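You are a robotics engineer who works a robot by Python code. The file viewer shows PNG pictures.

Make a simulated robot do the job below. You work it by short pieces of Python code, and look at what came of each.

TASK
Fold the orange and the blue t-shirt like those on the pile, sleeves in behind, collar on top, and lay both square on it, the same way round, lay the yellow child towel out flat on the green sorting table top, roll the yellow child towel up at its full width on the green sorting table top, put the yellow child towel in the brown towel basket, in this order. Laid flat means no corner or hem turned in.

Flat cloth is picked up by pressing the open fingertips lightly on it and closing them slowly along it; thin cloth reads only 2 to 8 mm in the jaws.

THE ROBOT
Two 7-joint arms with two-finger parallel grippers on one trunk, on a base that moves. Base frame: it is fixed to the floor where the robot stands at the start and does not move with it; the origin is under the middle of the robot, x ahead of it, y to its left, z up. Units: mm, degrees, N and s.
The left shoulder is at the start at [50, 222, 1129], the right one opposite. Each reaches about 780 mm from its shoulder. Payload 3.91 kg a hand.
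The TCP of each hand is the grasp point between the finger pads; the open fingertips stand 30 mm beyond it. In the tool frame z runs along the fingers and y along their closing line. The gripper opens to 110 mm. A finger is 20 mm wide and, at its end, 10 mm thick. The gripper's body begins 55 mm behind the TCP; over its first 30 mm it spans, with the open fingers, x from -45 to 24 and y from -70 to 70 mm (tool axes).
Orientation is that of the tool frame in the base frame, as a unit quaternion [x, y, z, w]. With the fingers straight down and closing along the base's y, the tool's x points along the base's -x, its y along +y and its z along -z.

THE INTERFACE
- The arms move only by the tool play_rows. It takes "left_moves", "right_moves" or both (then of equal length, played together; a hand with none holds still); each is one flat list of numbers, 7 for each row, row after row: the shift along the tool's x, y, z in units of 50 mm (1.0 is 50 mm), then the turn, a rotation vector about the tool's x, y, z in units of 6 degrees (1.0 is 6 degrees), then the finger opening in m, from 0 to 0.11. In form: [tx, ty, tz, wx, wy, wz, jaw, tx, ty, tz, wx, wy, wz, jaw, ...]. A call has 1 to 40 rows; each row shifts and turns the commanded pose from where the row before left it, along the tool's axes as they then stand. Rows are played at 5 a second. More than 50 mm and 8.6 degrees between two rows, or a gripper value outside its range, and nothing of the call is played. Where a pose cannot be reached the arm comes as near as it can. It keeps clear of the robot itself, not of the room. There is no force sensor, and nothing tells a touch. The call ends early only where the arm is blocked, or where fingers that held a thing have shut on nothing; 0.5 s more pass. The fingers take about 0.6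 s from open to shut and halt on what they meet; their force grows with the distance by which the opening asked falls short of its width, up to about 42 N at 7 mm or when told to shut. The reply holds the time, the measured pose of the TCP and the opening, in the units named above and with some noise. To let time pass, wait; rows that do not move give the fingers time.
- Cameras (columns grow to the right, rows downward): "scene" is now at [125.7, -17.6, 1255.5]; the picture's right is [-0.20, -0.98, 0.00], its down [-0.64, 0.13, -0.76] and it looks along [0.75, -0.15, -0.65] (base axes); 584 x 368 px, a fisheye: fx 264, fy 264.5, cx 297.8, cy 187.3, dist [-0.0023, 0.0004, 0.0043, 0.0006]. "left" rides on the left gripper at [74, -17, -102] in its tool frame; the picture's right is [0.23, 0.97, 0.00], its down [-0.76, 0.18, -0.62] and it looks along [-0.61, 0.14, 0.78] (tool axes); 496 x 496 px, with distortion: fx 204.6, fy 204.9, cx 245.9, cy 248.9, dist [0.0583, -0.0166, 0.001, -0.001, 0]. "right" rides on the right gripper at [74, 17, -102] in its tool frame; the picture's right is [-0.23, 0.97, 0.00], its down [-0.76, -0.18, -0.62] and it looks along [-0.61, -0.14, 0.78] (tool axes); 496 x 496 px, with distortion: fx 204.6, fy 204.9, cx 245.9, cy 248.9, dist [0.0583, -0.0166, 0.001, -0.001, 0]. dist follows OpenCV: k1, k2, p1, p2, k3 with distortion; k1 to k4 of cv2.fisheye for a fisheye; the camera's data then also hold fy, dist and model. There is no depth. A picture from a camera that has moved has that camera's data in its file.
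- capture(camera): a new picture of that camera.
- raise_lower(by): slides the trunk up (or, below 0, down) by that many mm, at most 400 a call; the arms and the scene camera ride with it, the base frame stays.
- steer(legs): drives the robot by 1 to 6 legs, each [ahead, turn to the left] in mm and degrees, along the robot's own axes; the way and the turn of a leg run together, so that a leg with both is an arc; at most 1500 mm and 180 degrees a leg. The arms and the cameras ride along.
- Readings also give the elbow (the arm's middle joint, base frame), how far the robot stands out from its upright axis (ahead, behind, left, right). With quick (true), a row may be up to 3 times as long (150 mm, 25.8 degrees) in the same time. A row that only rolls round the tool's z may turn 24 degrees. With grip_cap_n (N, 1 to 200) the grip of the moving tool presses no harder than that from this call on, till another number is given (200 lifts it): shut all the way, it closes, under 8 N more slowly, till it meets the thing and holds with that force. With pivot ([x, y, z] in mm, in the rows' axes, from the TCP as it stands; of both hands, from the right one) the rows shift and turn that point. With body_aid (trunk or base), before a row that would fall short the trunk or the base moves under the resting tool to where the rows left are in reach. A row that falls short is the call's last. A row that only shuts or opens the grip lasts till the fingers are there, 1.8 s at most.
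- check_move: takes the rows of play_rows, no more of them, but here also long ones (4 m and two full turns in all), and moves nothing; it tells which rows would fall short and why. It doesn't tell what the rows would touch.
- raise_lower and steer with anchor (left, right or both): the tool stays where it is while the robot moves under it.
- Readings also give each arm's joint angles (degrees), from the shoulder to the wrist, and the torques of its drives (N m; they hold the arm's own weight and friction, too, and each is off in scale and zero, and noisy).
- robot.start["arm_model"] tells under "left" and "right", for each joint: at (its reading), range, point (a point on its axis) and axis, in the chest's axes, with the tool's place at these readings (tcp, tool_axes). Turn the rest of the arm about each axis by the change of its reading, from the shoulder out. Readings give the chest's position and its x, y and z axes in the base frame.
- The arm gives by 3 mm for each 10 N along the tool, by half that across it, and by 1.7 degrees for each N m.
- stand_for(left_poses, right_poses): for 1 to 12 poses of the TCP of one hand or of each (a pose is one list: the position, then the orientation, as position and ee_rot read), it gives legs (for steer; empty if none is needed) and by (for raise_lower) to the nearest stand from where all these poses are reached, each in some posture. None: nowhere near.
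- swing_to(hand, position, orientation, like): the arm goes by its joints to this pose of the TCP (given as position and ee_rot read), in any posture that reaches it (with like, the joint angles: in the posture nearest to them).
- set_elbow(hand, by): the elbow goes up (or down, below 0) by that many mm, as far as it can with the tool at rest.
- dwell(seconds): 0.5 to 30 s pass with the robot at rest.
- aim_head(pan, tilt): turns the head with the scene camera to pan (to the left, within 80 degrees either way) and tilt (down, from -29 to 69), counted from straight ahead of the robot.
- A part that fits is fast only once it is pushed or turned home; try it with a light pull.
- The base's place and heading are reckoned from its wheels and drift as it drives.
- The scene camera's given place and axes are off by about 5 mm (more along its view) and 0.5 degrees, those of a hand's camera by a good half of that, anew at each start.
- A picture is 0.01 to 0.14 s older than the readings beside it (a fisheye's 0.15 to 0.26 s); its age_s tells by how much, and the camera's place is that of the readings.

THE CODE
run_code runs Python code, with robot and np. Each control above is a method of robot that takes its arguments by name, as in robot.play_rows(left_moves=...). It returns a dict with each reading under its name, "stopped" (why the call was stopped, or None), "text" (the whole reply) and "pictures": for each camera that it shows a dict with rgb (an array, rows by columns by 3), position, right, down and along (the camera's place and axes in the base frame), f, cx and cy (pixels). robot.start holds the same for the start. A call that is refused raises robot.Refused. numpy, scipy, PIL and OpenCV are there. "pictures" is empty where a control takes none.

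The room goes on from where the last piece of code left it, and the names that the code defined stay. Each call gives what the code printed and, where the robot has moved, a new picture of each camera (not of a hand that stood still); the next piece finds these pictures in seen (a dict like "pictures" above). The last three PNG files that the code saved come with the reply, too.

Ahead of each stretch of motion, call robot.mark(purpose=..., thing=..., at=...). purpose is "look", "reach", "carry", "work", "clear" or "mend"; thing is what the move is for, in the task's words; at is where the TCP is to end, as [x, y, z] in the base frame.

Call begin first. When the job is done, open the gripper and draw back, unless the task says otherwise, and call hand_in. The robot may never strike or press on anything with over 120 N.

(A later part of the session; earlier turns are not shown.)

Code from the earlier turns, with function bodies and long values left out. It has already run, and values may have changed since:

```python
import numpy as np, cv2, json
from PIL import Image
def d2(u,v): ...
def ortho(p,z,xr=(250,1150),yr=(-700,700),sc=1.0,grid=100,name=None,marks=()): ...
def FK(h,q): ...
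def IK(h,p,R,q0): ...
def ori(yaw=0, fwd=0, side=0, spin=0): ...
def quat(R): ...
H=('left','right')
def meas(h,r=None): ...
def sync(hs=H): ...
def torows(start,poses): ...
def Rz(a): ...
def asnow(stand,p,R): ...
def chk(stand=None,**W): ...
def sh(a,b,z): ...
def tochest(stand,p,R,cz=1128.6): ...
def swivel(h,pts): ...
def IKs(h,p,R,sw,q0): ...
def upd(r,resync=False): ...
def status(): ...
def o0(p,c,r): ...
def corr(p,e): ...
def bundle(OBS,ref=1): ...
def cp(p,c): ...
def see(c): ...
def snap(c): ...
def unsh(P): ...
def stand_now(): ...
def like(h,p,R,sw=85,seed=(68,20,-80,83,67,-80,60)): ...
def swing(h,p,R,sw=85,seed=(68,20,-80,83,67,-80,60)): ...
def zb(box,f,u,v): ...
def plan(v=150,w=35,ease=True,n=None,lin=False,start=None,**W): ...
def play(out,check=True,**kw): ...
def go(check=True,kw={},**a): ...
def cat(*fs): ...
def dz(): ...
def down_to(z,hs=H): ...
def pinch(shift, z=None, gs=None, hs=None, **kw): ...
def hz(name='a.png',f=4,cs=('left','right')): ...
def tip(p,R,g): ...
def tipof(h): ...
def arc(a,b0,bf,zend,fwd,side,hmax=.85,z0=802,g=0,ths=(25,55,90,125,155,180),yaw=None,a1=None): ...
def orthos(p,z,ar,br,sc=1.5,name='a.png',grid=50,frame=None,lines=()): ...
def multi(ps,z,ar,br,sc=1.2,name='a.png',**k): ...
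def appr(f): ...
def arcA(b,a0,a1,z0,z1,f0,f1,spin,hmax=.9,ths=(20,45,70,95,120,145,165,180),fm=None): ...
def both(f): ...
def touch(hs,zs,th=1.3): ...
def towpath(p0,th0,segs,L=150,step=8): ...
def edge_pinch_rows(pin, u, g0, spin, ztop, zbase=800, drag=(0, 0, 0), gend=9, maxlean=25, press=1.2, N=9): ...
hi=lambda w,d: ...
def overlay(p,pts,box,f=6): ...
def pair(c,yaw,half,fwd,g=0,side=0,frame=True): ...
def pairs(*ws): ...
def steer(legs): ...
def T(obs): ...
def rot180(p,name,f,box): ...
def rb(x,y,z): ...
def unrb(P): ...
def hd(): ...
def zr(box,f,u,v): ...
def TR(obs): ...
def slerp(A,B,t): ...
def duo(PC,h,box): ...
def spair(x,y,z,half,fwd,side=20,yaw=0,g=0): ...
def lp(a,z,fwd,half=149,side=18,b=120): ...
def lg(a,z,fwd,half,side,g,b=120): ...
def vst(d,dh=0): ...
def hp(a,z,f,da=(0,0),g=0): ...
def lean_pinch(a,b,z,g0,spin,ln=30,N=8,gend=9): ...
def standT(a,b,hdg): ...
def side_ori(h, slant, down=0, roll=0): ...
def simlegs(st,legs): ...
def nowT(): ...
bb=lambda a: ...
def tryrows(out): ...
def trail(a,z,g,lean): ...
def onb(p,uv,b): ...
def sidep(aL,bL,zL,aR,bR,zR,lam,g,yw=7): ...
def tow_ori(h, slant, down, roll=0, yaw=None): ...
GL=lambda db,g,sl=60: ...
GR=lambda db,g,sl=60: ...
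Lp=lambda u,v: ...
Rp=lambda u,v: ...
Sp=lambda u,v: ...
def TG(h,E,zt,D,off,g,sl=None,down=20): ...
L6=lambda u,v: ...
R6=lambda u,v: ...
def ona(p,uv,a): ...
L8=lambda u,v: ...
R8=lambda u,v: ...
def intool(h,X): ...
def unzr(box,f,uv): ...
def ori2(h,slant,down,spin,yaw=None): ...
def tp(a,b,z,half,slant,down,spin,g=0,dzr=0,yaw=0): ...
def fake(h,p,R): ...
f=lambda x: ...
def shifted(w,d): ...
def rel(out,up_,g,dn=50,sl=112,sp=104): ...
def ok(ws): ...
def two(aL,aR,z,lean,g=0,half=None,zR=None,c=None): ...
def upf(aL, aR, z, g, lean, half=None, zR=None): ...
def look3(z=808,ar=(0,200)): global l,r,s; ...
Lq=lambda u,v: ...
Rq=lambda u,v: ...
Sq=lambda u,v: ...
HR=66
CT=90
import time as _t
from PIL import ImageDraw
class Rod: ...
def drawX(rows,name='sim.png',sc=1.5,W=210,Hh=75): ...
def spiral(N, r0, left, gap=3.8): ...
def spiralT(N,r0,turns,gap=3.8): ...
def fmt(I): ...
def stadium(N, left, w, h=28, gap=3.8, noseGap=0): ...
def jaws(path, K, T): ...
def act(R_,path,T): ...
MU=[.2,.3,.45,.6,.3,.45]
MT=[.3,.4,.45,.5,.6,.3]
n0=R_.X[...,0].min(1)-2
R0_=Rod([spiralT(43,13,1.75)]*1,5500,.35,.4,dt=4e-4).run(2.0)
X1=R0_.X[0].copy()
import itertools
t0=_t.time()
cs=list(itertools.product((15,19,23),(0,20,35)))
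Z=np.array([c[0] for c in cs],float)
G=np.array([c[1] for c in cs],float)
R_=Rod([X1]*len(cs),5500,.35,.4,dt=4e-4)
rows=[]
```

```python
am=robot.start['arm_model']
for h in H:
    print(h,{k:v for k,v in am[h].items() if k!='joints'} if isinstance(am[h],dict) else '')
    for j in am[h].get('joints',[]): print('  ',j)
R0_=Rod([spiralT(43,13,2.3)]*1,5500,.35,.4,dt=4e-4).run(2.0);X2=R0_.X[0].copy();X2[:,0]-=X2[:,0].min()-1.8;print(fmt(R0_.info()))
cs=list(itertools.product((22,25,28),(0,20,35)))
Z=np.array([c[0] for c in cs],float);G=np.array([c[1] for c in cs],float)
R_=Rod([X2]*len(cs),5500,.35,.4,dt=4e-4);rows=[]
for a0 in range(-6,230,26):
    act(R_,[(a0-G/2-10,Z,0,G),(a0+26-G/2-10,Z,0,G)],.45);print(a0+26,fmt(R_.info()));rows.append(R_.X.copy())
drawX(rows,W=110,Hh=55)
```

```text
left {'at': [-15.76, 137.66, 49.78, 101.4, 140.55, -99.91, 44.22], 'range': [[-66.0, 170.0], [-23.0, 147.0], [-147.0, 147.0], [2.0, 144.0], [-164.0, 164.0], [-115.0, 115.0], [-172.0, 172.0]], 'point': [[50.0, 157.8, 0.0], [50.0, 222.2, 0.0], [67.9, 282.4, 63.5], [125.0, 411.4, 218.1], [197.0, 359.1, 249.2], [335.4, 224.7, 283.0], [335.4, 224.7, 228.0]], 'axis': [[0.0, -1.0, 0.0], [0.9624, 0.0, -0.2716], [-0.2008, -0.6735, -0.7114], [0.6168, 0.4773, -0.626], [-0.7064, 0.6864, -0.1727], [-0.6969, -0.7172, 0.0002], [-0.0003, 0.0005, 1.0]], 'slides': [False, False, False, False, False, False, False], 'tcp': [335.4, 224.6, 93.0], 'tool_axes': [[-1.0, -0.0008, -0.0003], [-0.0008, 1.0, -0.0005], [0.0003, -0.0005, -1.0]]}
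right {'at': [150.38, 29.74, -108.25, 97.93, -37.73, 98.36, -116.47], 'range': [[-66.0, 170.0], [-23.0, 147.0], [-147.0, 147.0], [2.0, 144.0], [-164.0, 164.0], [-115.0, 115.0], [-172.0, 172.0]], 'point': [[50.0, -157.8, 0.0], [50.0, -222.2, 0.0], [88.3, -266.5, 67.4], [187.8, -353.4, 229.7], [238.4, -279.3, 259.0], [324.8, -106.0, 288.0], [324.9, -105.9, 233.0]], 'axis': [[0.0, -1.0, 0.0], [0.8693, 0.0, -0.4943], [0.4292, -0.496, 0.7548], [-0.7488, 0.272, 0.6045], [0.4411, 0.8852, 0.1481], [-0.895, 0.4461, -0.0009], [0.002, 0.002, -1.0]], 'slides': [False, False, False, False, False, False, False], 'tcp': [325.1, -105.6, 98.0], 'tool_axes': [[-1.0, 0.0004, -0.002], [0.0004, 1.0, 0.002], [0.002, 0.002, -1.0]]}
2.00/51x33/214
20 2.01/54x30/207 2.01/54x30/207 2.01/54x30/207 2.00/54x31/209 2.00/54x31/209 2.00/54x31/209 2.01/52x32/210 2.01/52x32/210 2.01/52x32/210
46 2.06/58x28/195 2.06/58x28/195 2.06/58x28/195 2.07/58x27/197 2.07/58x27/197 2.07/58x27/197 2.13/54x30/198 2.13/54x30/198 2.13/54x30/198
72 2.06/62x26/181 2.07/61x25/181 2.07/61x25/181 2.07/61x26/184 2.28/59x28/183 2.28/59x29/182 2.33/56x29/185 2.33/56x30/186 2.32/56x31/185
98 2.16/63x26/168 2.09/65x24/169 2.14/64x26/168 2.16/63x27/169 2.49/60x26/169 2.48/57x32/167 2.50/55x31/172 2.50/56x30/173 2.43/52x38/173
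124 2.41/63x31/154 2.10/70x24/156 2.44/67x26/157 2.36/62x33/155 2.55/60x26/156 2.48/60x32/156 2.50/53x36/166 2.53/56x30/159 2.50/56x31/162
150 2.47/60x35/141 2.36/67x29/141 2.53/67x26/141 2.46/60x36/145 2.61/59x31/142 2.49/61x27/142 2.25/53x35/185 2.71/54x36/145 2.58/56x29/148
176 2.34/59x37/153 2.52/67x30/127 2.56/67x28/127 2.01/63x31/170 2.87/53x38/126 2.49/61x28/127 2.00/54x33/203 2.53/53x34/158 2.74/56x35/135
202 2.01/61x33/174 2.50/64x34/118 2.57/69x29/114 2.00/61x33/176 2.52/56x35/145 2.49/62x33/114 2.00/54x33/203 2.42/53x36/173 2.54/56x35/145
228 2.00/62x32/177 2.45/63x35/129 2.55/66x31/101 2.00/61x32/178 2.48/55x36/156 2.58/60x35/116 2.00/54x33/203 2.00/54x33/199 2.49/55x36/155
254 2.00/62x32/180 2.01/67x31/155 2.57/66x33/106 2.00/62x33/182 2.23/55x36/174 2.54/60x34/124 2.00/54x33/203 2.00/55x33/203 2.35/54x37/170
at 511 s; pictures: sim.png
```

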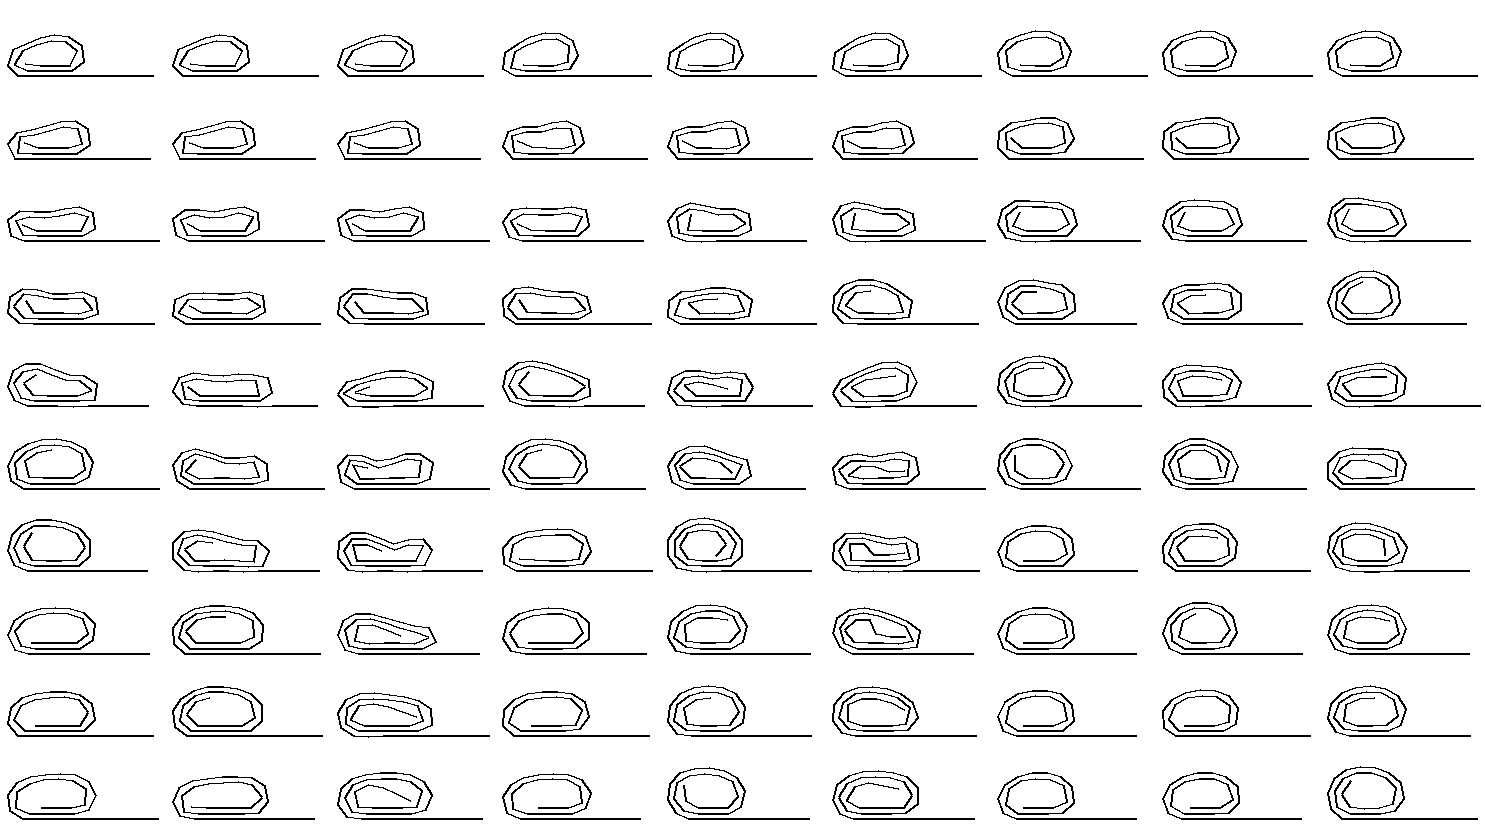

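```python
def byTips(an_,zn,af,zf):
    return ((an_+af)/2,(zn+zf)/2,np.degrees(np.arctan2(zf-zn,af-an_)),np.hypot(af-an_,zf-zn))
def ext(R_):
    X=R_.X;hi=X[...,1]>R_.t*1.2
    n=X[...,0].min(1)-1.8;f=np.where(hi,X[...,0],-1e3).max(1)+1.8;return n,f-n,X[...,1].max(1)+1.8
def drawF(rows,name='sim.png',sc=1.4,W=100,Hh=60):
    im=Image.new('RGB',(int(W*sc*max(len(r) for r in rows)),int(Hh*sc*len(rows))),'white');d=ImageDraw.Draw(im)
    for i,r in enumerate(rows):
        for j,(X,cp) in enumerate(r):
            o=np.array([X[:,0].min()-18,0]);m=lambda P:[(j*W*sc+x*sc,(i+1)*Hh*sc-4-y*sc) for x,y in P]
            for P,Q in cp: d.line(m([P-o-(Q-P)*.05,P+(Q-P)*.3-o]),fill=(255,150,150),width=int(10*sc))
            P=X-o;d.line(m(P[P[:,0]<W-3]),fill='black',width=2)
    im.save(name)
def shot(R_,p,k):
    c=jaws([p,p],R_.K,1)(.5)['caps'];return (R_.X[k].copy(),[(q[0][k],q[1][k]) for q in c])
def walk(R_,ncyc,P,rec=None,T=.16,noise=0,rng=None):
    # P: dict of arrays; returns nothing
    K=R_.K;n,w,h=ext(R_);zt=h-P['dh']
    cur=byTips(n-8,P['z0']+0*n,n+P['xf']*w,zt);up_=(cur[0],cur[1]+15,cur[2],cur[3]);act(R_,[up_,cur],T*1.5)
    for c in range(ncyc):
        fr=[];rec is not None and fr.append(shot(R_,cur,0))
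        n,w,h=ext(R_)
        if noise: n=n+rng.normal(0,noise,K)
        Rr=(w+h)/4;h0=np.minimum(h,28+2.2*c*P.get('gh',1))
        xf=cur[0]+cur[3]/2*np.cos(np.radians(cur[2]));zf=cur[1]+cur[3]/2*np.sin(np.radians(cur[2]))
        A=P['adv']*Rr
        p1=byTips(n+P['x1'],P['z0']+P['r1']+0*n,xf+P['f1'],zf+P['fz1'])
        x2=n+A*.55+P['x2']*Rr;p2=byTips(x2,P['z2']*2*Rr,x2+P['g2'],P['z2']*2*Rr+P['fz2'])
        x3=n+A+P['x3']*Rr;z3=P['z3']*2*Rr;p3=byTips(x3,z3,x3+P['g3'],z3+P['fz3'])
        for p in (p1,p2,p3):
            act(R_,[cur,p],T);cur=p;rec is not None and fr.append(shot(R_,cur,0))
        p4=byTips(x3,z3,x3+P['g4'],z3+P['fz4']);x4=x3+P['g4'];z4=z3+P['fz4']-P['d5']
        act(R_,[cur,p4],T);cur=p4;rec is not None and fr.append(shot(R_,cur,0))
        n,w,h=ext(R_)
        p5=byTips(x4-.6*(x4-n+8),z4+P['l5'],x4+P['m5'],z4);p6=byTips(n-8,z4-3,x4+P['m5'],z4);p7=byTips(n-8,P['z0']+0*n,x4+P['m5'],z4)
        act(R_,[cur,p5],T*.8);rec is not None and fr.append(shot(R_,p5,0))
        act(R_,[p5,p6,p7],T*1.4);cur=p7
        if rec is not None: fr.append(shot(R_,cur,0));rec.append(fr);print(c,fmt(R_.info()))
P0=dict(dh=5,z0=7,xf=.6,adv=1.5,x1=8,r1=8,f1=12,fz1=0,x2=.4,z2=.62,g2=38,fz2=0,x3=.6,z3=.68,g3=25,fz3=8,g4=5,fz4=0,d5=0,l5=6,m5=4)
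t0=_t.time();rec=[]
R_=Rod([X1]*4,5500,[.35,.2,.5,.35],[.4,.3,.5,.6],dt=4e-4);walk(R_,8,P0,rec);drawF(rec);print(_t.time()-t0)
import os;print(os.cpu_count())
```

```text
0 1.02/48x29/314 1.02/48x29/314 1.02/48x29/314 1.02/48x29/314
1 1.02/58x28/298 1.03/55x28/300 1.40/49x29/290 1.02/58x27/298
2 0.96/64x20/298 1.00/63x27/292 1.52/51x28/267 0.95/64x21/296
3 1.00/63x26/297 1.00/64x26/293 1.97/51x28/242 1.00/63x26/296
4 1.00/62x27/298 1.00/64x27/292 2.09/52x29/214 1.00/63x26/297
5 1.00/62x27/298 1.00/64x27/292 2.52/51x29/188 1.00/63x26/297
6 1.00/62x27/298 1.00/64x27/292 2.53/55x29/180 1.00/63x26/297
7 1.00/62x27/298 1.00/64x27/292 2.65/60x33/154 1.00/63x26/297
10.622655630111694
2
at 511 s; pictures: sim.png
```

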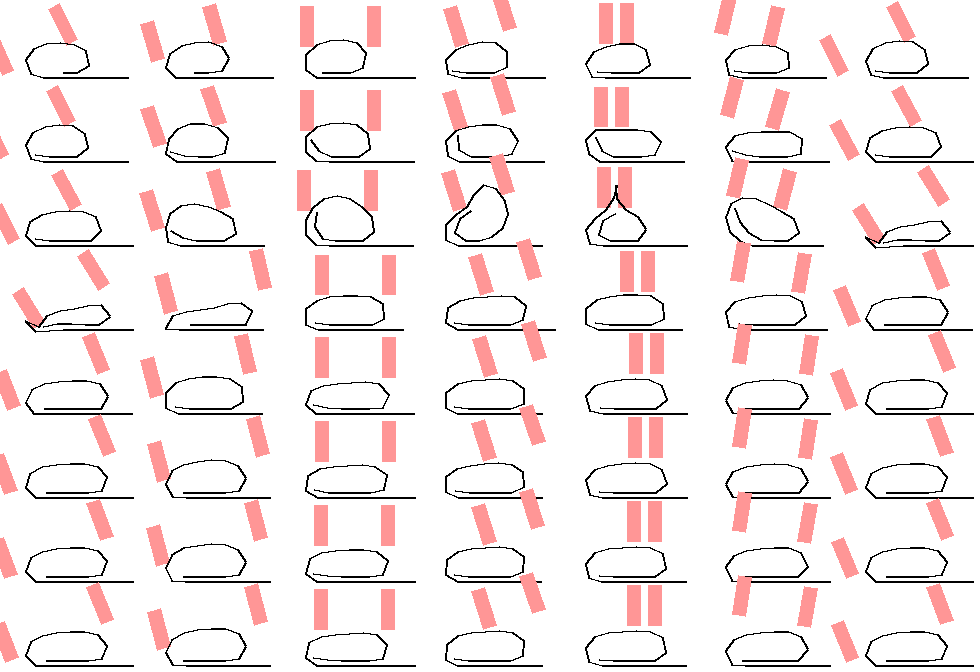

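```python
def caps_at(p):
    a,z,L,g=p;L=np.radians(L);ax=np.c_[np.sin(L),-np.cos(L)];y=np.c_[np.cos(L),np.sin(L)];c=np.c_[a,z]
    return np.array([[c+y*(sg*(g/2+5))[:,None]-d*ax for d in (4,85)] for sg in (-1,1)])
def act2(R_,p0,p1,T):
    n=int(T/R_.dt);p0=np.array(p0);p1=np.array(p1);m=max(n//20,1);C0=caps_at(p0)
    for i in range(m):
        C1=caps_at(p0+(p1-p0)*(i+1)/m);V=(C1-C0)/(20*R_.dt)
        for j in range(20):
            C=C0+V*(j+1)*R_.dt;R_.step(caps=[(C[k,0],C[k,1],5,V[k,0],V[k,1]) for k in (0,1)])
        C0=C1
def pose(an_,zn,af,zf,gmin=3):
    zn=np.maximum(zn,7.);zf=np.maximum(zf,11.);af=np.maximum(af,an_+1)
    a,z,L,g=byTips(an_,zn,af,zf);return np.array([a,z,np.clip(L,-48,45),np.maximum(g,gmin)])
names='xn1 zn1 xf1 zf1 xn2 zn2 xf2 zf2 xn3 zn3 xf3 zf3 xn4 zn4 xf4 zf4 l5 mx5 mz5 z0'.split()
mean=np.array([-.6,.7,.85,1.3, .1,1.2,1.9,1.0, 1.2,1.4,2.9,1.6, 1.7,1.25,2.2,1.25, .4,.2,0,.4])
sig=np.array([.15,.12,.2,.15, .2,.12,.25,.15, .25,.1,.25,.2, .25,.08,.2,.08, .12,.12,.06,.1])
def gait(R_,Q,ncyc,rng=None,rec=None,T=.17,k=0,verb=False):
    K=R_.K;q=Q.T;nz=lambda sd: rng.normal(0,sd,K) if rng else 0
    n,w,h=ext(R_);cur=pose(n-6,q[19]*19,n+.6*w,h-5);act2(R_,cur+np.array([0,12,0,0])[:,None],cur,T);Rr=(w+h)/4
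    for c in range(ncyc):
        n,w,h=ext(R_);Rr=.5*Rr+.5*np.clip((w+h)/4+.5,17,28);ac=n+1.25*Rr+nz(1.5);dz_=nz(.7);fr=[]
        rec is not None and fr.append(shot(R_,cur,k))
        for i in range(4):
            v=q[4*i:4*i+4]*Rr;p=pose(ac+v[0],v[1]+dz_,ac+v[2],v[3]+dz_,8);act2(R_,cur,p,T);cur=p
            rec is not None and fr.append(shot(R_,cur,k))
        xn,zn,xf,zf=ac+v[0],v[1]+dz_,ac+v[2],v[3]+dz_;xf2=xf+q[17]*Rr;zf2=zf+q[18]*Rr
        p=pose(xn-.5*Rr,zn+q[16]*Rr,xf2,zf2);act2(R_,cur,p,T*.7);cur=p;rec is not None and fr.append(shot(R_,cur,k))
        n,w,h=ext(R_);n=n+nz(1.5)
        p=pose(n-6,zn,xf2,zf2);act2(R_,cur,p,T*.8);cur=p
        n=np.minimum(n,ext(R_)[0]);p=pose(n-6,q[19]*Rr,xf2,zf2);act2(R_,cur,p,T*.8);cur=p
        if rec is not None: fr.append(shot(R_,cur,k));rec.append(fr)
        if verb: print(c,fmt(R_.info()))
    return cur
def score(R_,x_end):
    n,w,h=ext(R_);tu=-R_.th.sum(1)/2/np.pi;tu=np.abs(tu);Rr=(w+h)/4;rolled=422-(R_.X[:,-1,0]-n)
    wig=(np.abs(R_.th).sum(1)/2/np.pi-tu)
    return np.nan_to_num(.5*tu+.5*(rolled+25)/125-.22*np.maximum(0,Rr-(19+1.5*(tu-1)))-.6*wig-.01*np.maximum(0,R_.X[:,-1,0]-x_end),nan=-1)
NN=36
R0_=Rod([spiralT(NN,13.5,1.75)]*1,5500,.35,.4,dt=5e-4).run(2.0);X1=R0_.X[0].copy();X1[:,0]-=X1[:,0].min()-1.8;print(fmt(R0_.info()))
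ENV=np.array([(5500,.3,.35),(4500,.45,.4),(6000,.7,.35),(5500,.45,.6)])
rng=np.random.default_rng(0)
def gen(npop=24,ncyc=3):
    global mean,sig
    Q=mean+sig*rng.normal(size=(npop,len(mean)));Q[0]=mean;E=np.tile(ENV,(npop,1));QQ=np.repeat(Q,len(ENV),0)
    R_=Rod([X1]*len(E),E[:,0],E[:,1],E[:,2],dt=5e-4);gait(R_,QQ,ncyc,rng)
    S=score(R_,X1[-1,0]).reshape(npop,-1);J=S.mean(1)*.6+S.min(1)*.4;o=np.argsort(-J)[:6];wt=np.log(6.5)-np.log(np.arange(1,7));wt/=wt.sum()
    d=Q[o]-mean;mean=mean+wt@d;sig=np.sqrt(.8*sig**2+.2*(wt@d**2));print('%.2f best %.2f'%(J[0],J[o[0]]),S[o[0]].round(2))
t0=_t.time()
for i in range(4): gen()
print(_t.time()-t0)
```

```text
1.00/52x28/321
0.67 best 0.93 [1.  0.9 0.9 1. ]
0.84 best 0.84 [0.8 1.  0.7 1.1]
0.71 best 0.86 [1.  0.6 1.2 1.3]
0.66 best 0.87 [0.6 1.1 1.2 1.3]
92.12627148628235
at 511 s; pictures: none, as the robot has not moved
```

```python
rec=[];R_=Rod([X1]*4,ENV[:,0],ENV[:,1],ENV[:,2],dt=5e-4);gait(R_,np.tile(mean,(4,1)),5,None,rec,k=1,verb=True);drawF(rec,sc=1.9);print(dict(zip(names,mean.round(2))))
```

```text
0 1.02/51x28/311 1.00/49x25/312 1.01/49x29/312 1.02/51x28/311
1 1.00/54x27/308 1.00/50x25/312 1.00/52x29/309 1.00/54x28/308
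2 1.00/56x27/307 1.01/52x25/312 1.42/53x32/276 1.42/53x32/275
3 1.00/56x27/307 1.00/54x26/311 1.57/54x30/249 1.47/54x31/269
4 1.00/56x27/307 1.00/55x25/310 2.01/53x32/214 1.57/56x28/249
{'xn1': np.float64(-0.84), 'zn1': np.float64(0.66), 'xf1': np.float64(0.78), 'zf1': np.float64(1.24), 'xn2': np.float64(-0.21), 'zn2': np.float64(1.12), 'xf2': np.float64(2.16), 'zf2': np.float64(0.91), 'xn3': np.float64(1.26), 'zn3': np.float64(1.48), 'xf3': np.float64(3.2), 'zf3': np.float64(1.23), 'xn4': np.float64(1.54), 'zn4': np.float64(1.27), 'xf4': np.float64(2.16), 'zf4': np.float64(1.24), 'l5': np.float64(0.44), 'mx5': np.float64(0.05), 'mz5': np.float64(-0.11), 'z0': np.float64(0.34)}
at 511 s; pictures: sim.png
```

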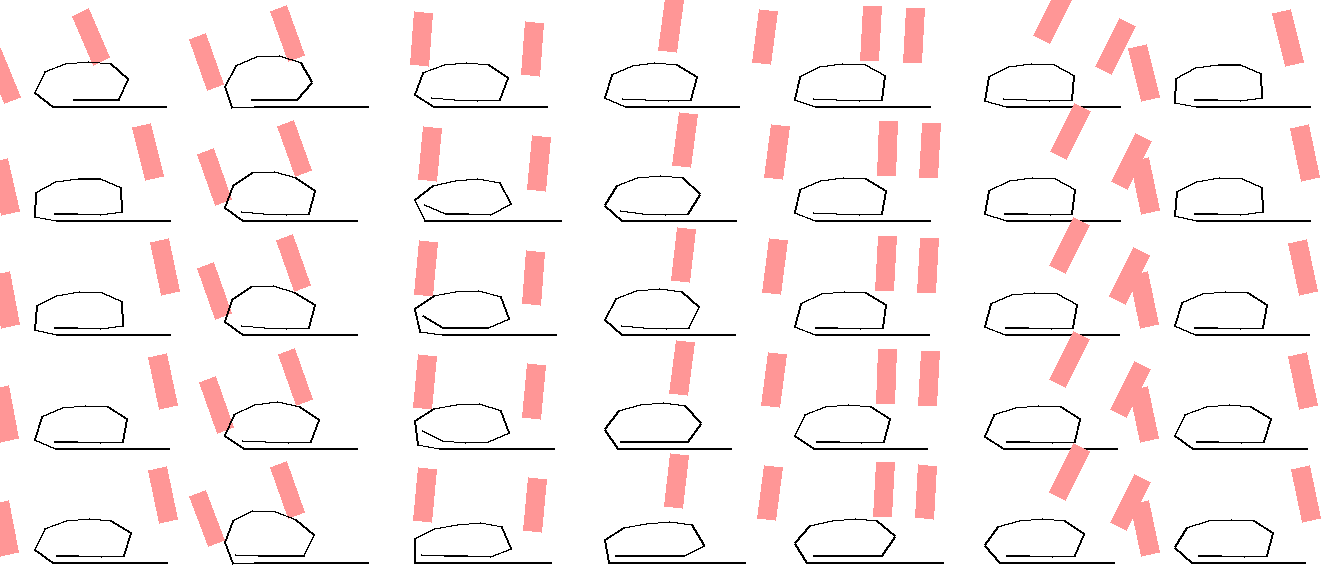

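```python
ENV=np.array([(5500,.3,.35),(4500,.45,.4),(6000,.7,.35),(5500,.45,.6),(3500,.3,.4),(7000,.4,.4)])
def PP(*v):
    return np.array([np.broadcast_to(np.array(x,float),(len(ENV),)) for x in v])
def seq(R_,ps,Ts,rows=None):
    for p0,p1,T in zip(ps[:-1],ps[1:],Ts):
        act2(R_,p0,p1,T)
        if rows is not None: rows.append([shot(R_,p1,k) for k in range(R_.K)])
def free(R_,T,rows=None):
    R_.run(T)
    if rows is not None: rows.append([(X.copy(),[]) for X in R_.X])
t0=_t.time();rows=[];NN=43
R_=Rod([stadium(NN,288,68,26)]*len(ENV),ENV[:,0],ENV[:,1],ENV[:,2],dt=4e-4);free(R_,1.,rows);print(fmt(R_.info()))
n,w,h=ext(R_);n=n-1
seq(R_,[PP(n+42,9,0,84),PP(n+25,9,0,50),PP(n+16,10,0,32),PP(n+22,10,0,50),PP(n+27,16,0,70)],[.6,.4,.5,.4],rows);free(R_,1.,rows);print(fmt(R_.info()))
drawF(rows,sc=1.9,W=110);print(_t.time()-t0);RA=R_
```

```text
1.00/66x26/300 1.00/67x24/308 1.00/66x27/299 1.00/66x26/300 1.00/70x21/307 1.00/65x29/299
1.00/53x28/310 1.00/50x26/318 1.00/53x29/309 1.00/53x28/310 1.00/59x22/316 1.00/52x30/319
4.3938539028167725
at 511 s; pictures: sim.png
```

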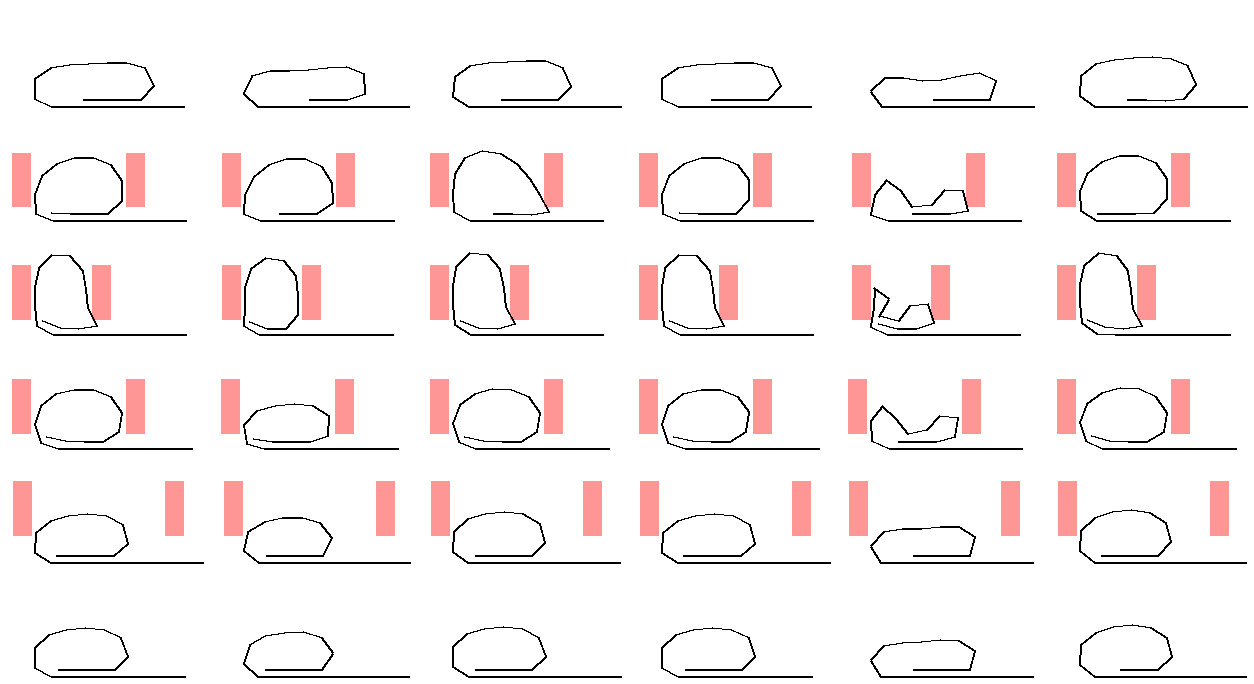

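```python
import copy
def pinpath(R_,pts,v=350,rows=None,node=-1):
    mk=np.zeros((R_.K,R_.N),bool);mk[:,node]=True
    for p in pts:
        p0=R_.X[:,node].copy();p1=np.stack([np.broadcast_to(np.array(x,float),(R_.K,)) for x in p],1);T=max(np.linalg.norm(p1-p0,axis=1).max()/v,.1)
        def fn(u):
            Pp=R_.X.copy();Pp[:,node]=p0+(p1-p0)*u;return dict(pin=(mk,Pp))
        R_.run(T,fn)
        if rows is not None: rows.append([(X.copy(),[]) for X in R_.X])
def drawG(rows,cx,name='sim.png',sc=1.9,W=120,Hh=62):
    im=Image.new('RGB',(int(W*sc*max(len(r) for r in rows)),int(Hh*sc*len(rows))),'white');d=ImageDraw.Draw(im)
    for i,r in enumerate(rows):
        for j,(X,cp) in enumerate(r):
            c=X[:12].mean(0);o=np.array([c[0]-W/2,max(0,c[1]-28)]);m=lambda P:[(j*W*sc+x*sc,(i+1)*Hh*sc-4-y*sc) for x,y in P]
            for P,Q in cp: d.line(m([P-o-(Q-P)*.05,P+(Q-P)*.3-o]),fill=(255,150,150),width=int(10*sc))
            P=X-o;ok=(P[:,0]>1)&(P[:,0]<W-1)&(P[:,1]<Hh-1)&(P[:,1]>-3)
            for k in range(len(P)-1):
                if ok[k] and ok[k+1]: d.line(m(P[k:k+2]),fill='black',width=2)
    im.save(name)
def Tstep(R_,rows,extra=0,v=350):
    n,w,h=ext(R_);f=n+w;Lt=R_.X[:,-1,0]-f   # tail beyond the front
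    pinpath(R_,[(f+Lt*.86,Lt*.33),(f+Lt*.45,Lt*.66),(f-Lt*.1,Lt*.74)],v);rows.append([(X.copy(),[]) for X in R_.X])
    end=f-(Lt-.57*h-extra)+8
    pinpath(R_,[(f-Lt*.55,Lt*.48+5)],v,rows);pinpath(R_,[(end+6,np.maximum(Lt*.12,25)),(end+4,4)],v);free(R_,.5,rows)
def core(R_,m):
    X=R_.X[:,:m];return X[...,0].min(1)-1.8,R_.X[...,0].max(1)+1.8
def Lstep(R_,rows,m,g=30,lean=0):
    n,f=core(R_,m);c=(n+f)/2;Lt=n-R_.X[:,-1,0];G=f-n+16
    seq(R_,[PP(c-3,45,0,G),PP(c-3,9,0,G),PP(c-3,9,0,g)],[.35,.5],rows)
    Hh=Lt+25
    seq(R_,[PP(c-3,9,0,g),PP(c-30,Hh,lean,g)],[Hh.max()/300],rows)
    seq(R_,[PP(c-30,Hh,lean,g),PP(c-30-Lt*.35,Hh*.6,lean,g),PP(c-40-Lt,14,lean,g)],[Hh.max()/500,Hh.max()/300]);e=c-40-Lt
    seq(R_,[PP(e,14,lean,g),PP(e-3,10,0,g+8),PP(e-3,12,0,G),PP(e-3,45,0,G+8)],[.2,.5,.3]);free(R_,.8,rows)
t0=_t.time();rows=[];R_=copy.deepcopy(RA)
Tstep(R_,rows);print(fmt(R_.info()));RB=copy.deepcopy(R_)
Lstep(R_,rows,13,g=14);print(fmt(R_.info()));RC=copy.deepcopy(R_)
drawG(rows,0);print(_t.time()-t0)
```

```text
1.00/110x20/0 0.45/206x18/45 0.50/206x24/29 1.00/112x20/0 1.47/104x20/0 1.05/127x20/0
0.90/163x24/155 0.50/121x21/0 0.50/156x24/87 1.00/120x31/0 1.50/119x20/0 1.56/58x39/128
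8.135757207870483
at 511 s; pictures: sim.png
```

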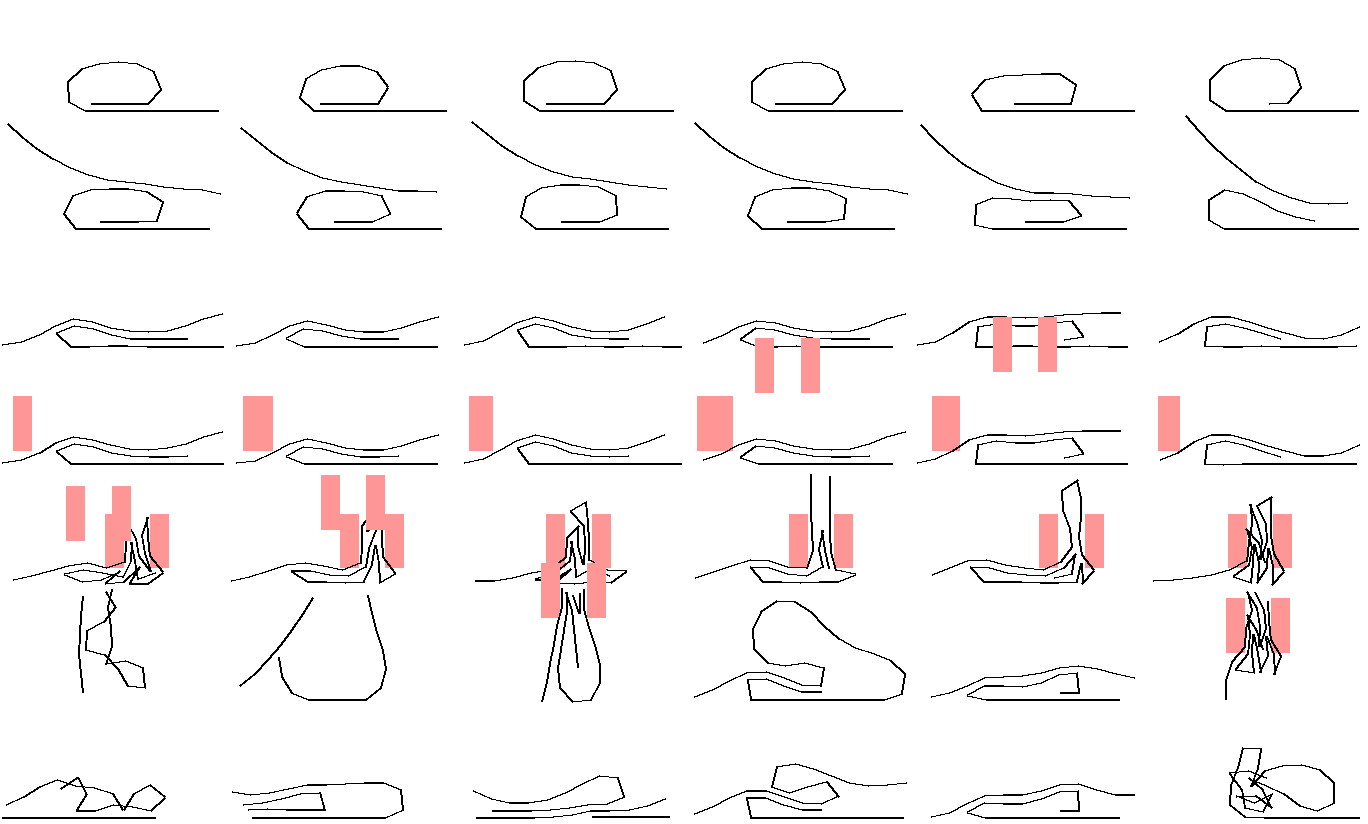

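```python
def Tstep(R_,rows,e1=12,e2=20,v=300):
    n,w,h=ext(R_);f=n+w;Lt=R_.X[:,-1,0]-f   # tail beyond the front
    pinpath(R_,[(f+Lt*.6,Lt*.4+10),(f+5,Lt-5+e1)],v);free0(R_,.3);rows.append([(X.copy(),[]) for X in R_.X])
    pinpath(R_,[(f-30,Lt-30+e2)],v*.5,rows);pinpath(R_,[(f-70,Lt-70+e2)],v*.5,rows)
    pinpath(R_,[(f-(Lt+e2-50),30),(f-(Lt-25),4)],v);free(R_,.5,rows)
def free0(R_,T):
    mk=np.zeros((R_.K,R_.N),bool);mk[:,-1]=True;Pp=R_.X.copy();R_.run(T,lambda u:dict(pin=(mk,Pp)))
t0=_t.time();rows=[];R_=copy.deepcopy(RA)
Tstep(R_,rows);print(fmt(R_.info()));RB=copy.deepcopy(R_)
Lstep(R_,rows,13,g=14);print(fmt(R_.info()));RC=copy.deepcopy(R_)
drawG(rows,0);print(_t.time()-t0)
```

```text
1.00/119x19/0 1.00/111x18/0 1.00/118x20/0 1.00/112x20/0 1.00/110x17/0 1.05/129x20/0
0.47/139x27/15 0.52/202x17/193 1.57/114x24/172 1.02/132x29/0 1.00/124x18/0 1.00/107x28/0
8.730276584625244
at 511 s; pictures: sim.png
```

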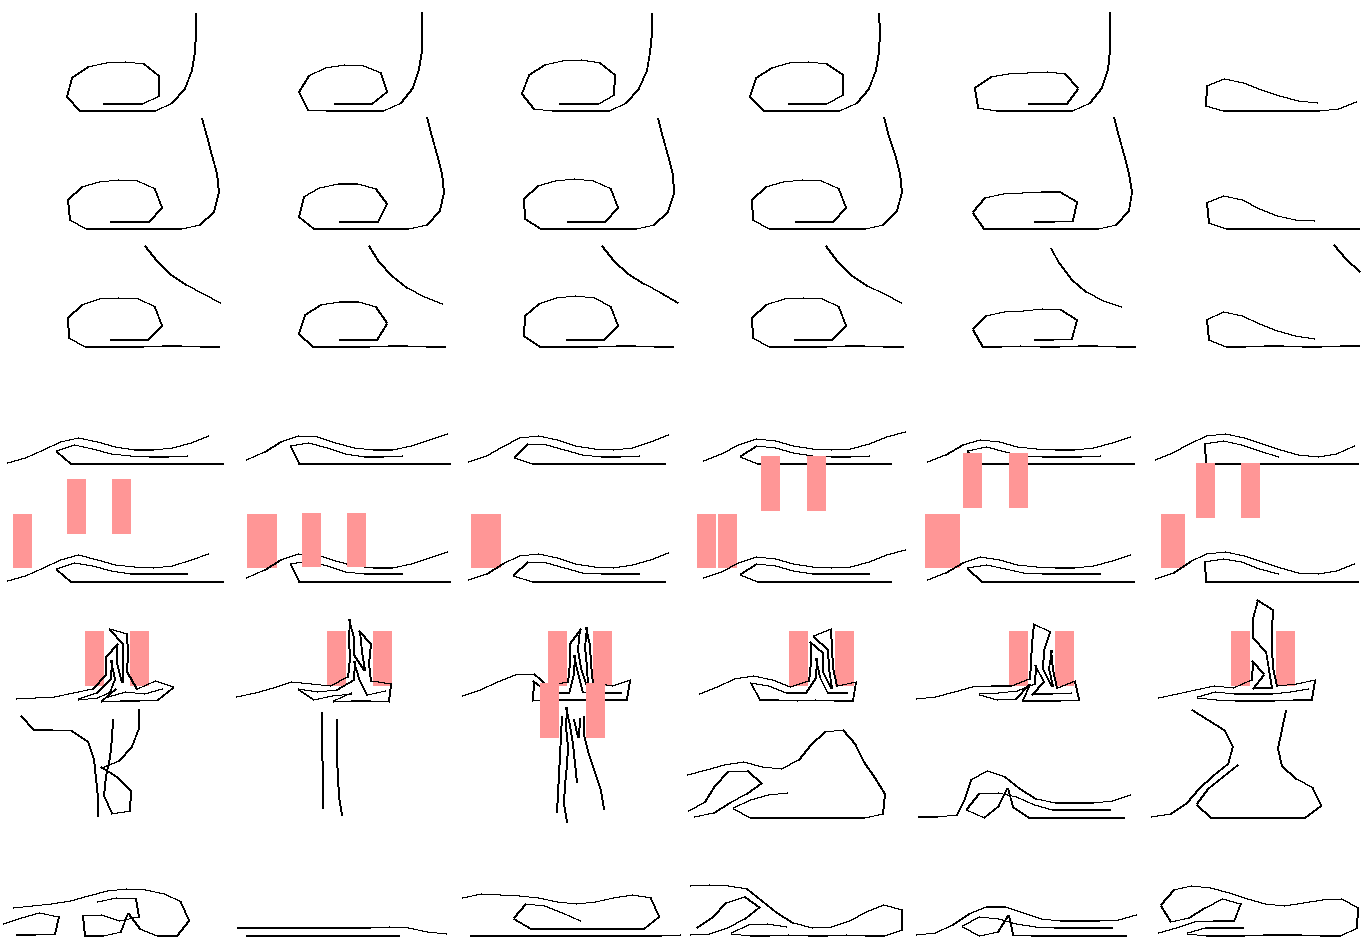

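```python
def sub(R_,idx):
    Q=Rod(R_.X[idx],R_.B[idx],R_.muc[idx],R_.mut[idx],dt=R_.dt);Q.u=R_.u[idx].copy();Q.ut=R_.ut[idx].copy();return Q
def Tstep(R_,rows,e1,c,v=300):
    n,w,h=ext(R_);f=n+w;Lt=R_.X[:,-1,0]-f+e1
    pinpath(R_,[(f+Lt*.6,Lt*.4+10),(f+5,Lt-5)],v);rows.append([(X.copy(),[]) for X in R_.X])
    off=np.minimum(c*np.arccosh(1+Lt/c),Lt*.6)
    pinpath(R_,[(f-off*.5,Lt-3-c*.2),(f-off,Lt-c*.8)],v*.5,rows);pinpath(R_,[(f-off-45,Lt-c*.8-45)],v*.5,rows)
    pinpath(R_,[(f-(Lt-40),35),(f-(Lt-32),4)],v);free(R_,.5,rows)
t0=_t.time();rows=[]
cs=list(itertools.product((8,16,24),(15,30,45)));R_=sub(RA,[1]*9)
Tstep(R_,rows,np.array([c[0] for c in cs],float),np.array([c[1] for c in cs],float));print(fmt(R_.info()));RB=copy.deepcopy(R_)
drawG(rows,0,sc=1.45);print(_t.time()-t0)
```

```text
1.50/92x24/0 1.50/75x25/0 1.41/73x28/0 1.50/86x24/0 1.50/76x25/0 1.35/67x29/0 1.00/114x18/0 1.00/87x18/0 1.00/85x19/0
4.993553161621094
at 511 s; pictures: sim.png
```

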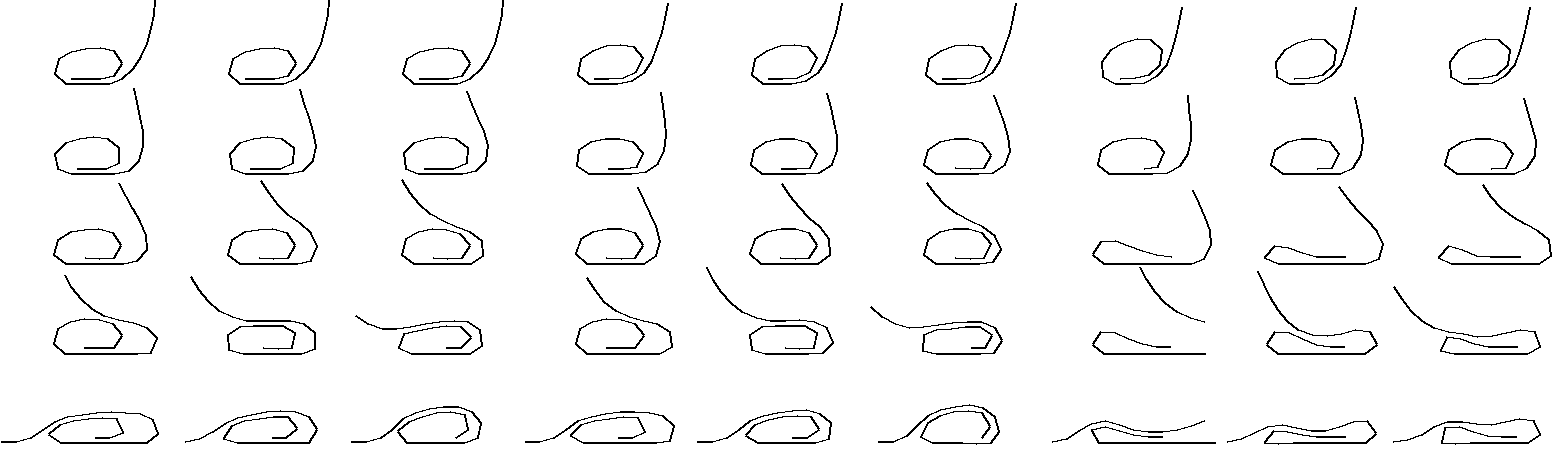

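```python
NN=36
ENV=np.array([(5000,.3,.35),(4200,.45,.4),(5500,.7,.35),(4800,.45,.6)])
def relax(X0,T=1.):
    R_=Rod([X0]*len(ENV),ENV[:,0],ENV[:,1],ENV[:,2],dt=5e-4).run(T);X=R_.X.copy();X[...,0]-=X[...,0].min(1)[:,None]-1.8;print(fmt(R_.info()));return X
XS=relax(stadium(NN,183,72,28,noseGap=8))
def fix(p,gmin):
    a,z,L,g=p;L=np.clip(L,-50,45);g=np.maximum(g,gmin);sL=np.sin(np.radians(L))
    z=np.maximum(z,np.where(L<0,6.5,1.5)+(g/2+10)*np.abs(sL));z=np.maximum(z,7+g/2*-sL)
    return np.array([a,z,L,g])
def manoeuvre(R_,Q,rng=None,rec=None,k=0,gmin=14,T=.3):
    K=R_.K;n,w,h=ext(R_);da=n+(rng.normal(0,2,K) if rng else 0);dz_=rng.normal(0,.8,K) if rng else 0
    W=Q.reshape(K,-1,4).transpose(1,2,0).copy();W[:,0]+=da;W[:,1]+=dz_;ps=[fix(p,gmin) for p in W]
    u=np.array([0,35,0,0])[:,None];ps=[ps[0]+u]+ps+[ps[-1]+u];fr=[]
    for i,(p0,p1) in enumerate(zip(ps[:-1],ps[1:])):
        act2(R_,p0,p1,T*(.6 if i in (0,len(ps)-2) else 1))
        if rec is not None: fr.append([shot(R_,p1,k) for k in range(K)])
    R_.run(.6)
    if rec is not None: fr.append([(X.copy(),[]) for X in R_.X]);rec+=[list(x) for x in zip(*fr)]
def score2(R_):
    n,w,h=ext(R_);tu=np.abs(R_.th.sum(1))/2/np.pi;wig=np.abs(R_.th).sum(1)/2/np.pi-tu
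    return np.nan_to_num(tu+1.0*h/w-.5*wig-.002*np.maximum(0,R_.X[:,-1,0]-n-215),nan=-1)
class ES:
    def __init__(s,mean,sig,X0,sc,**kw): s.mean=np.array(mean,float).ravel();s.sig=np.array(sig,float).ravel();s.X0=X0;s.sc=sc;s.kw=kw
    def gen(s,npop=24):
        Q=s.mean+s.sig*rng.normal(size=(npop,len(s.mean)));Q[0]=s.mean;m=len(s.X0);E=np.tile(ENV,(npop*m//len(ENV),1))
        R_=Rod(np.tile(s.X0,(npop,1,1)),E[:,0],E[:,1],E[:,2],dt=5e-4);manoeuvre(R_,np.repeat(Q,m,0),rng,**s.kw)
        S=s.sc(R_).reshape(npop,-1);J=S.mean(1)*.7+S.min(1)*.3;o=np.argsort(-J)[:6];wt=np.log(6.5)-np.log(np.arange(1,7));wt/=wt.sum()
        d=Q[o]-s.mean;s.mean=s.mean+wt@d;s.sig=np.sqrt(.85*s.sig**2+.15*(wt@d**2));print('%.2f best %.2f'%(J[0],J[o[0]]),S[o[0]].round(2));s.best=Q[o[0]]
    def show(s,q=None,**k):
        q=s.mean if q is None else np.ravel(q);m=len(s.X0);E=np.tile(ENV,(m//len(ENV),1));R_=Rod(s.X0,E[:,0],E[:,1],E[:,2],dt=5e-4);rec=[]
        manoeuvre(R_,np.tile(q,(m,1)),None,rec,**s.kw);print(fmt(R_.info()));drawF(rec,sc=1.5,W=105,Hh=70)
        print(np.array([fix(p[:,None],s.kw.get('gmin',14))[:,0] for p in q.reshape(-1,4)]).round(0).tolist());return R_
M1=ES([[36,12,4,84],[26,14,10,48],[22,16,15,24],[30,28,-48,20],[36,28,-30,34],[48,26,-10,64]],[[3,3,4,3],[5,3,8,8],[6,4,12,6],[12,5,6,5],[12,5,12,8],[12,5,12,10]],XS,score2)
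t0=_t.time()
for i in range(6): M1.gen()
M1.show();print(_t.time()-t0)
```

```text
1.51/72x23/210 1.50/73x22/209 1.51/71x24/210 1.50/72x23/209
1.77 best 1.85 [1.9 1.8 1.9 1.9]
1.81 best 1.86 [1.9 1.8 1.9 1.9]
1.81 best 1.96 [2.5 1.6 2.5 1.8]
1.88 best 2.11 [2.5 2.4 2.5 1.7]
2.02 best 2.17 [2.5 2.5 2.6 1.7]
1.97 best 2.45 [2.5 2.4 2.5 2.5]
2.00/62x31/203 2.02/61x29/191 2.00/60x33/187 2.00/63x30/200
[[38.0, 10.0, 1.0, 89.0], [20.0, 9.0, -3.0, 62.0], [18.0, 9.0, -0.0, 40.0], [5.0, 25.0, -45.0, 17.0], [47.0, 26.0, -7.0, 32.0], [57.0, 31.0, -38.0, 59.0]]
108.12992906570435
at 511 s; pictures: sim.png
```

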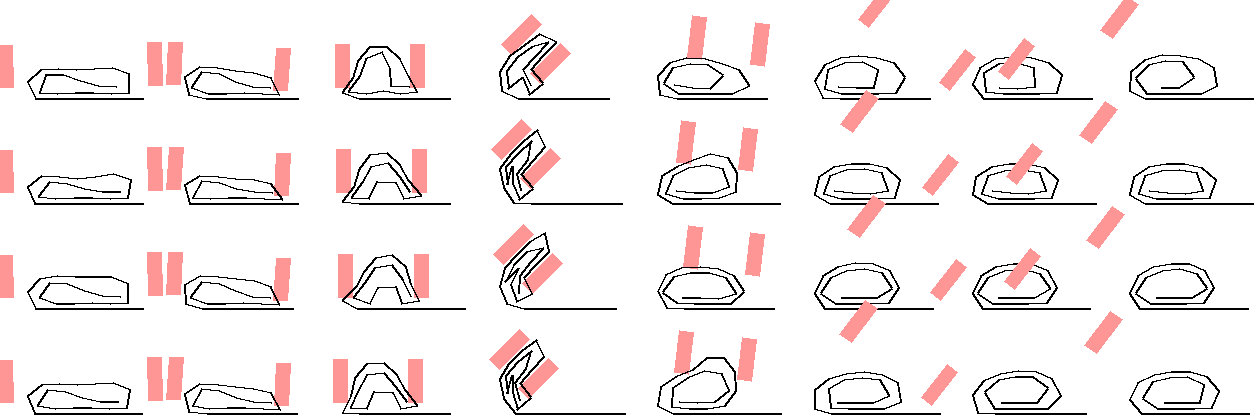

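```python
robot.mark(purpose='mend',thing='yellow child towel (lay the slack half turn back)',at=list(sh(62,CT+HR,848)))
go(v=80,w=35,**pairs(two(150,150,854,-24,0),two(116,116,860,0,0),two(88,88,840,14,0),two(72,72,820,18,0)))
go(v=60,**pairs(two(70,70,820,17,.012),two(58,58,818,14,.04),two(64,64,850,3,.07)))
status();look3(z=812,ar=(-20,260))
```

```text
left [436.2, -129.6, 879.5] cmd [ 435.9 -129.3  880. ] gap 69.6 q [105.2, 16.4, -117.0, 114.9, 91.3, -63.6, 3.4] elb [444.0, 131.0, 1195.0] tq [11.68, 0.27, 6.51, -0.64, -0.07, -0.05, 0.01]
right [421.1, -262.2, 878.2] cmd [ 421.3 -260.5  880. ] gap 69.8 q [98.6, 34.8, -112.1, 124.3, 83.1, -72.0, 1.9] elb [366.0, -531.0, 1159.0] tq [9.46, 0.07, 5.11, 0.26, -0.14, 0.04, -0.01]
t 516.2 base [89.6, -133.8, -4.1] chest [90.8, -132.9, 1128.1] head [0.0, 53.9]
at 516 s; pictures: scene, right, left, h.png, o.png
```

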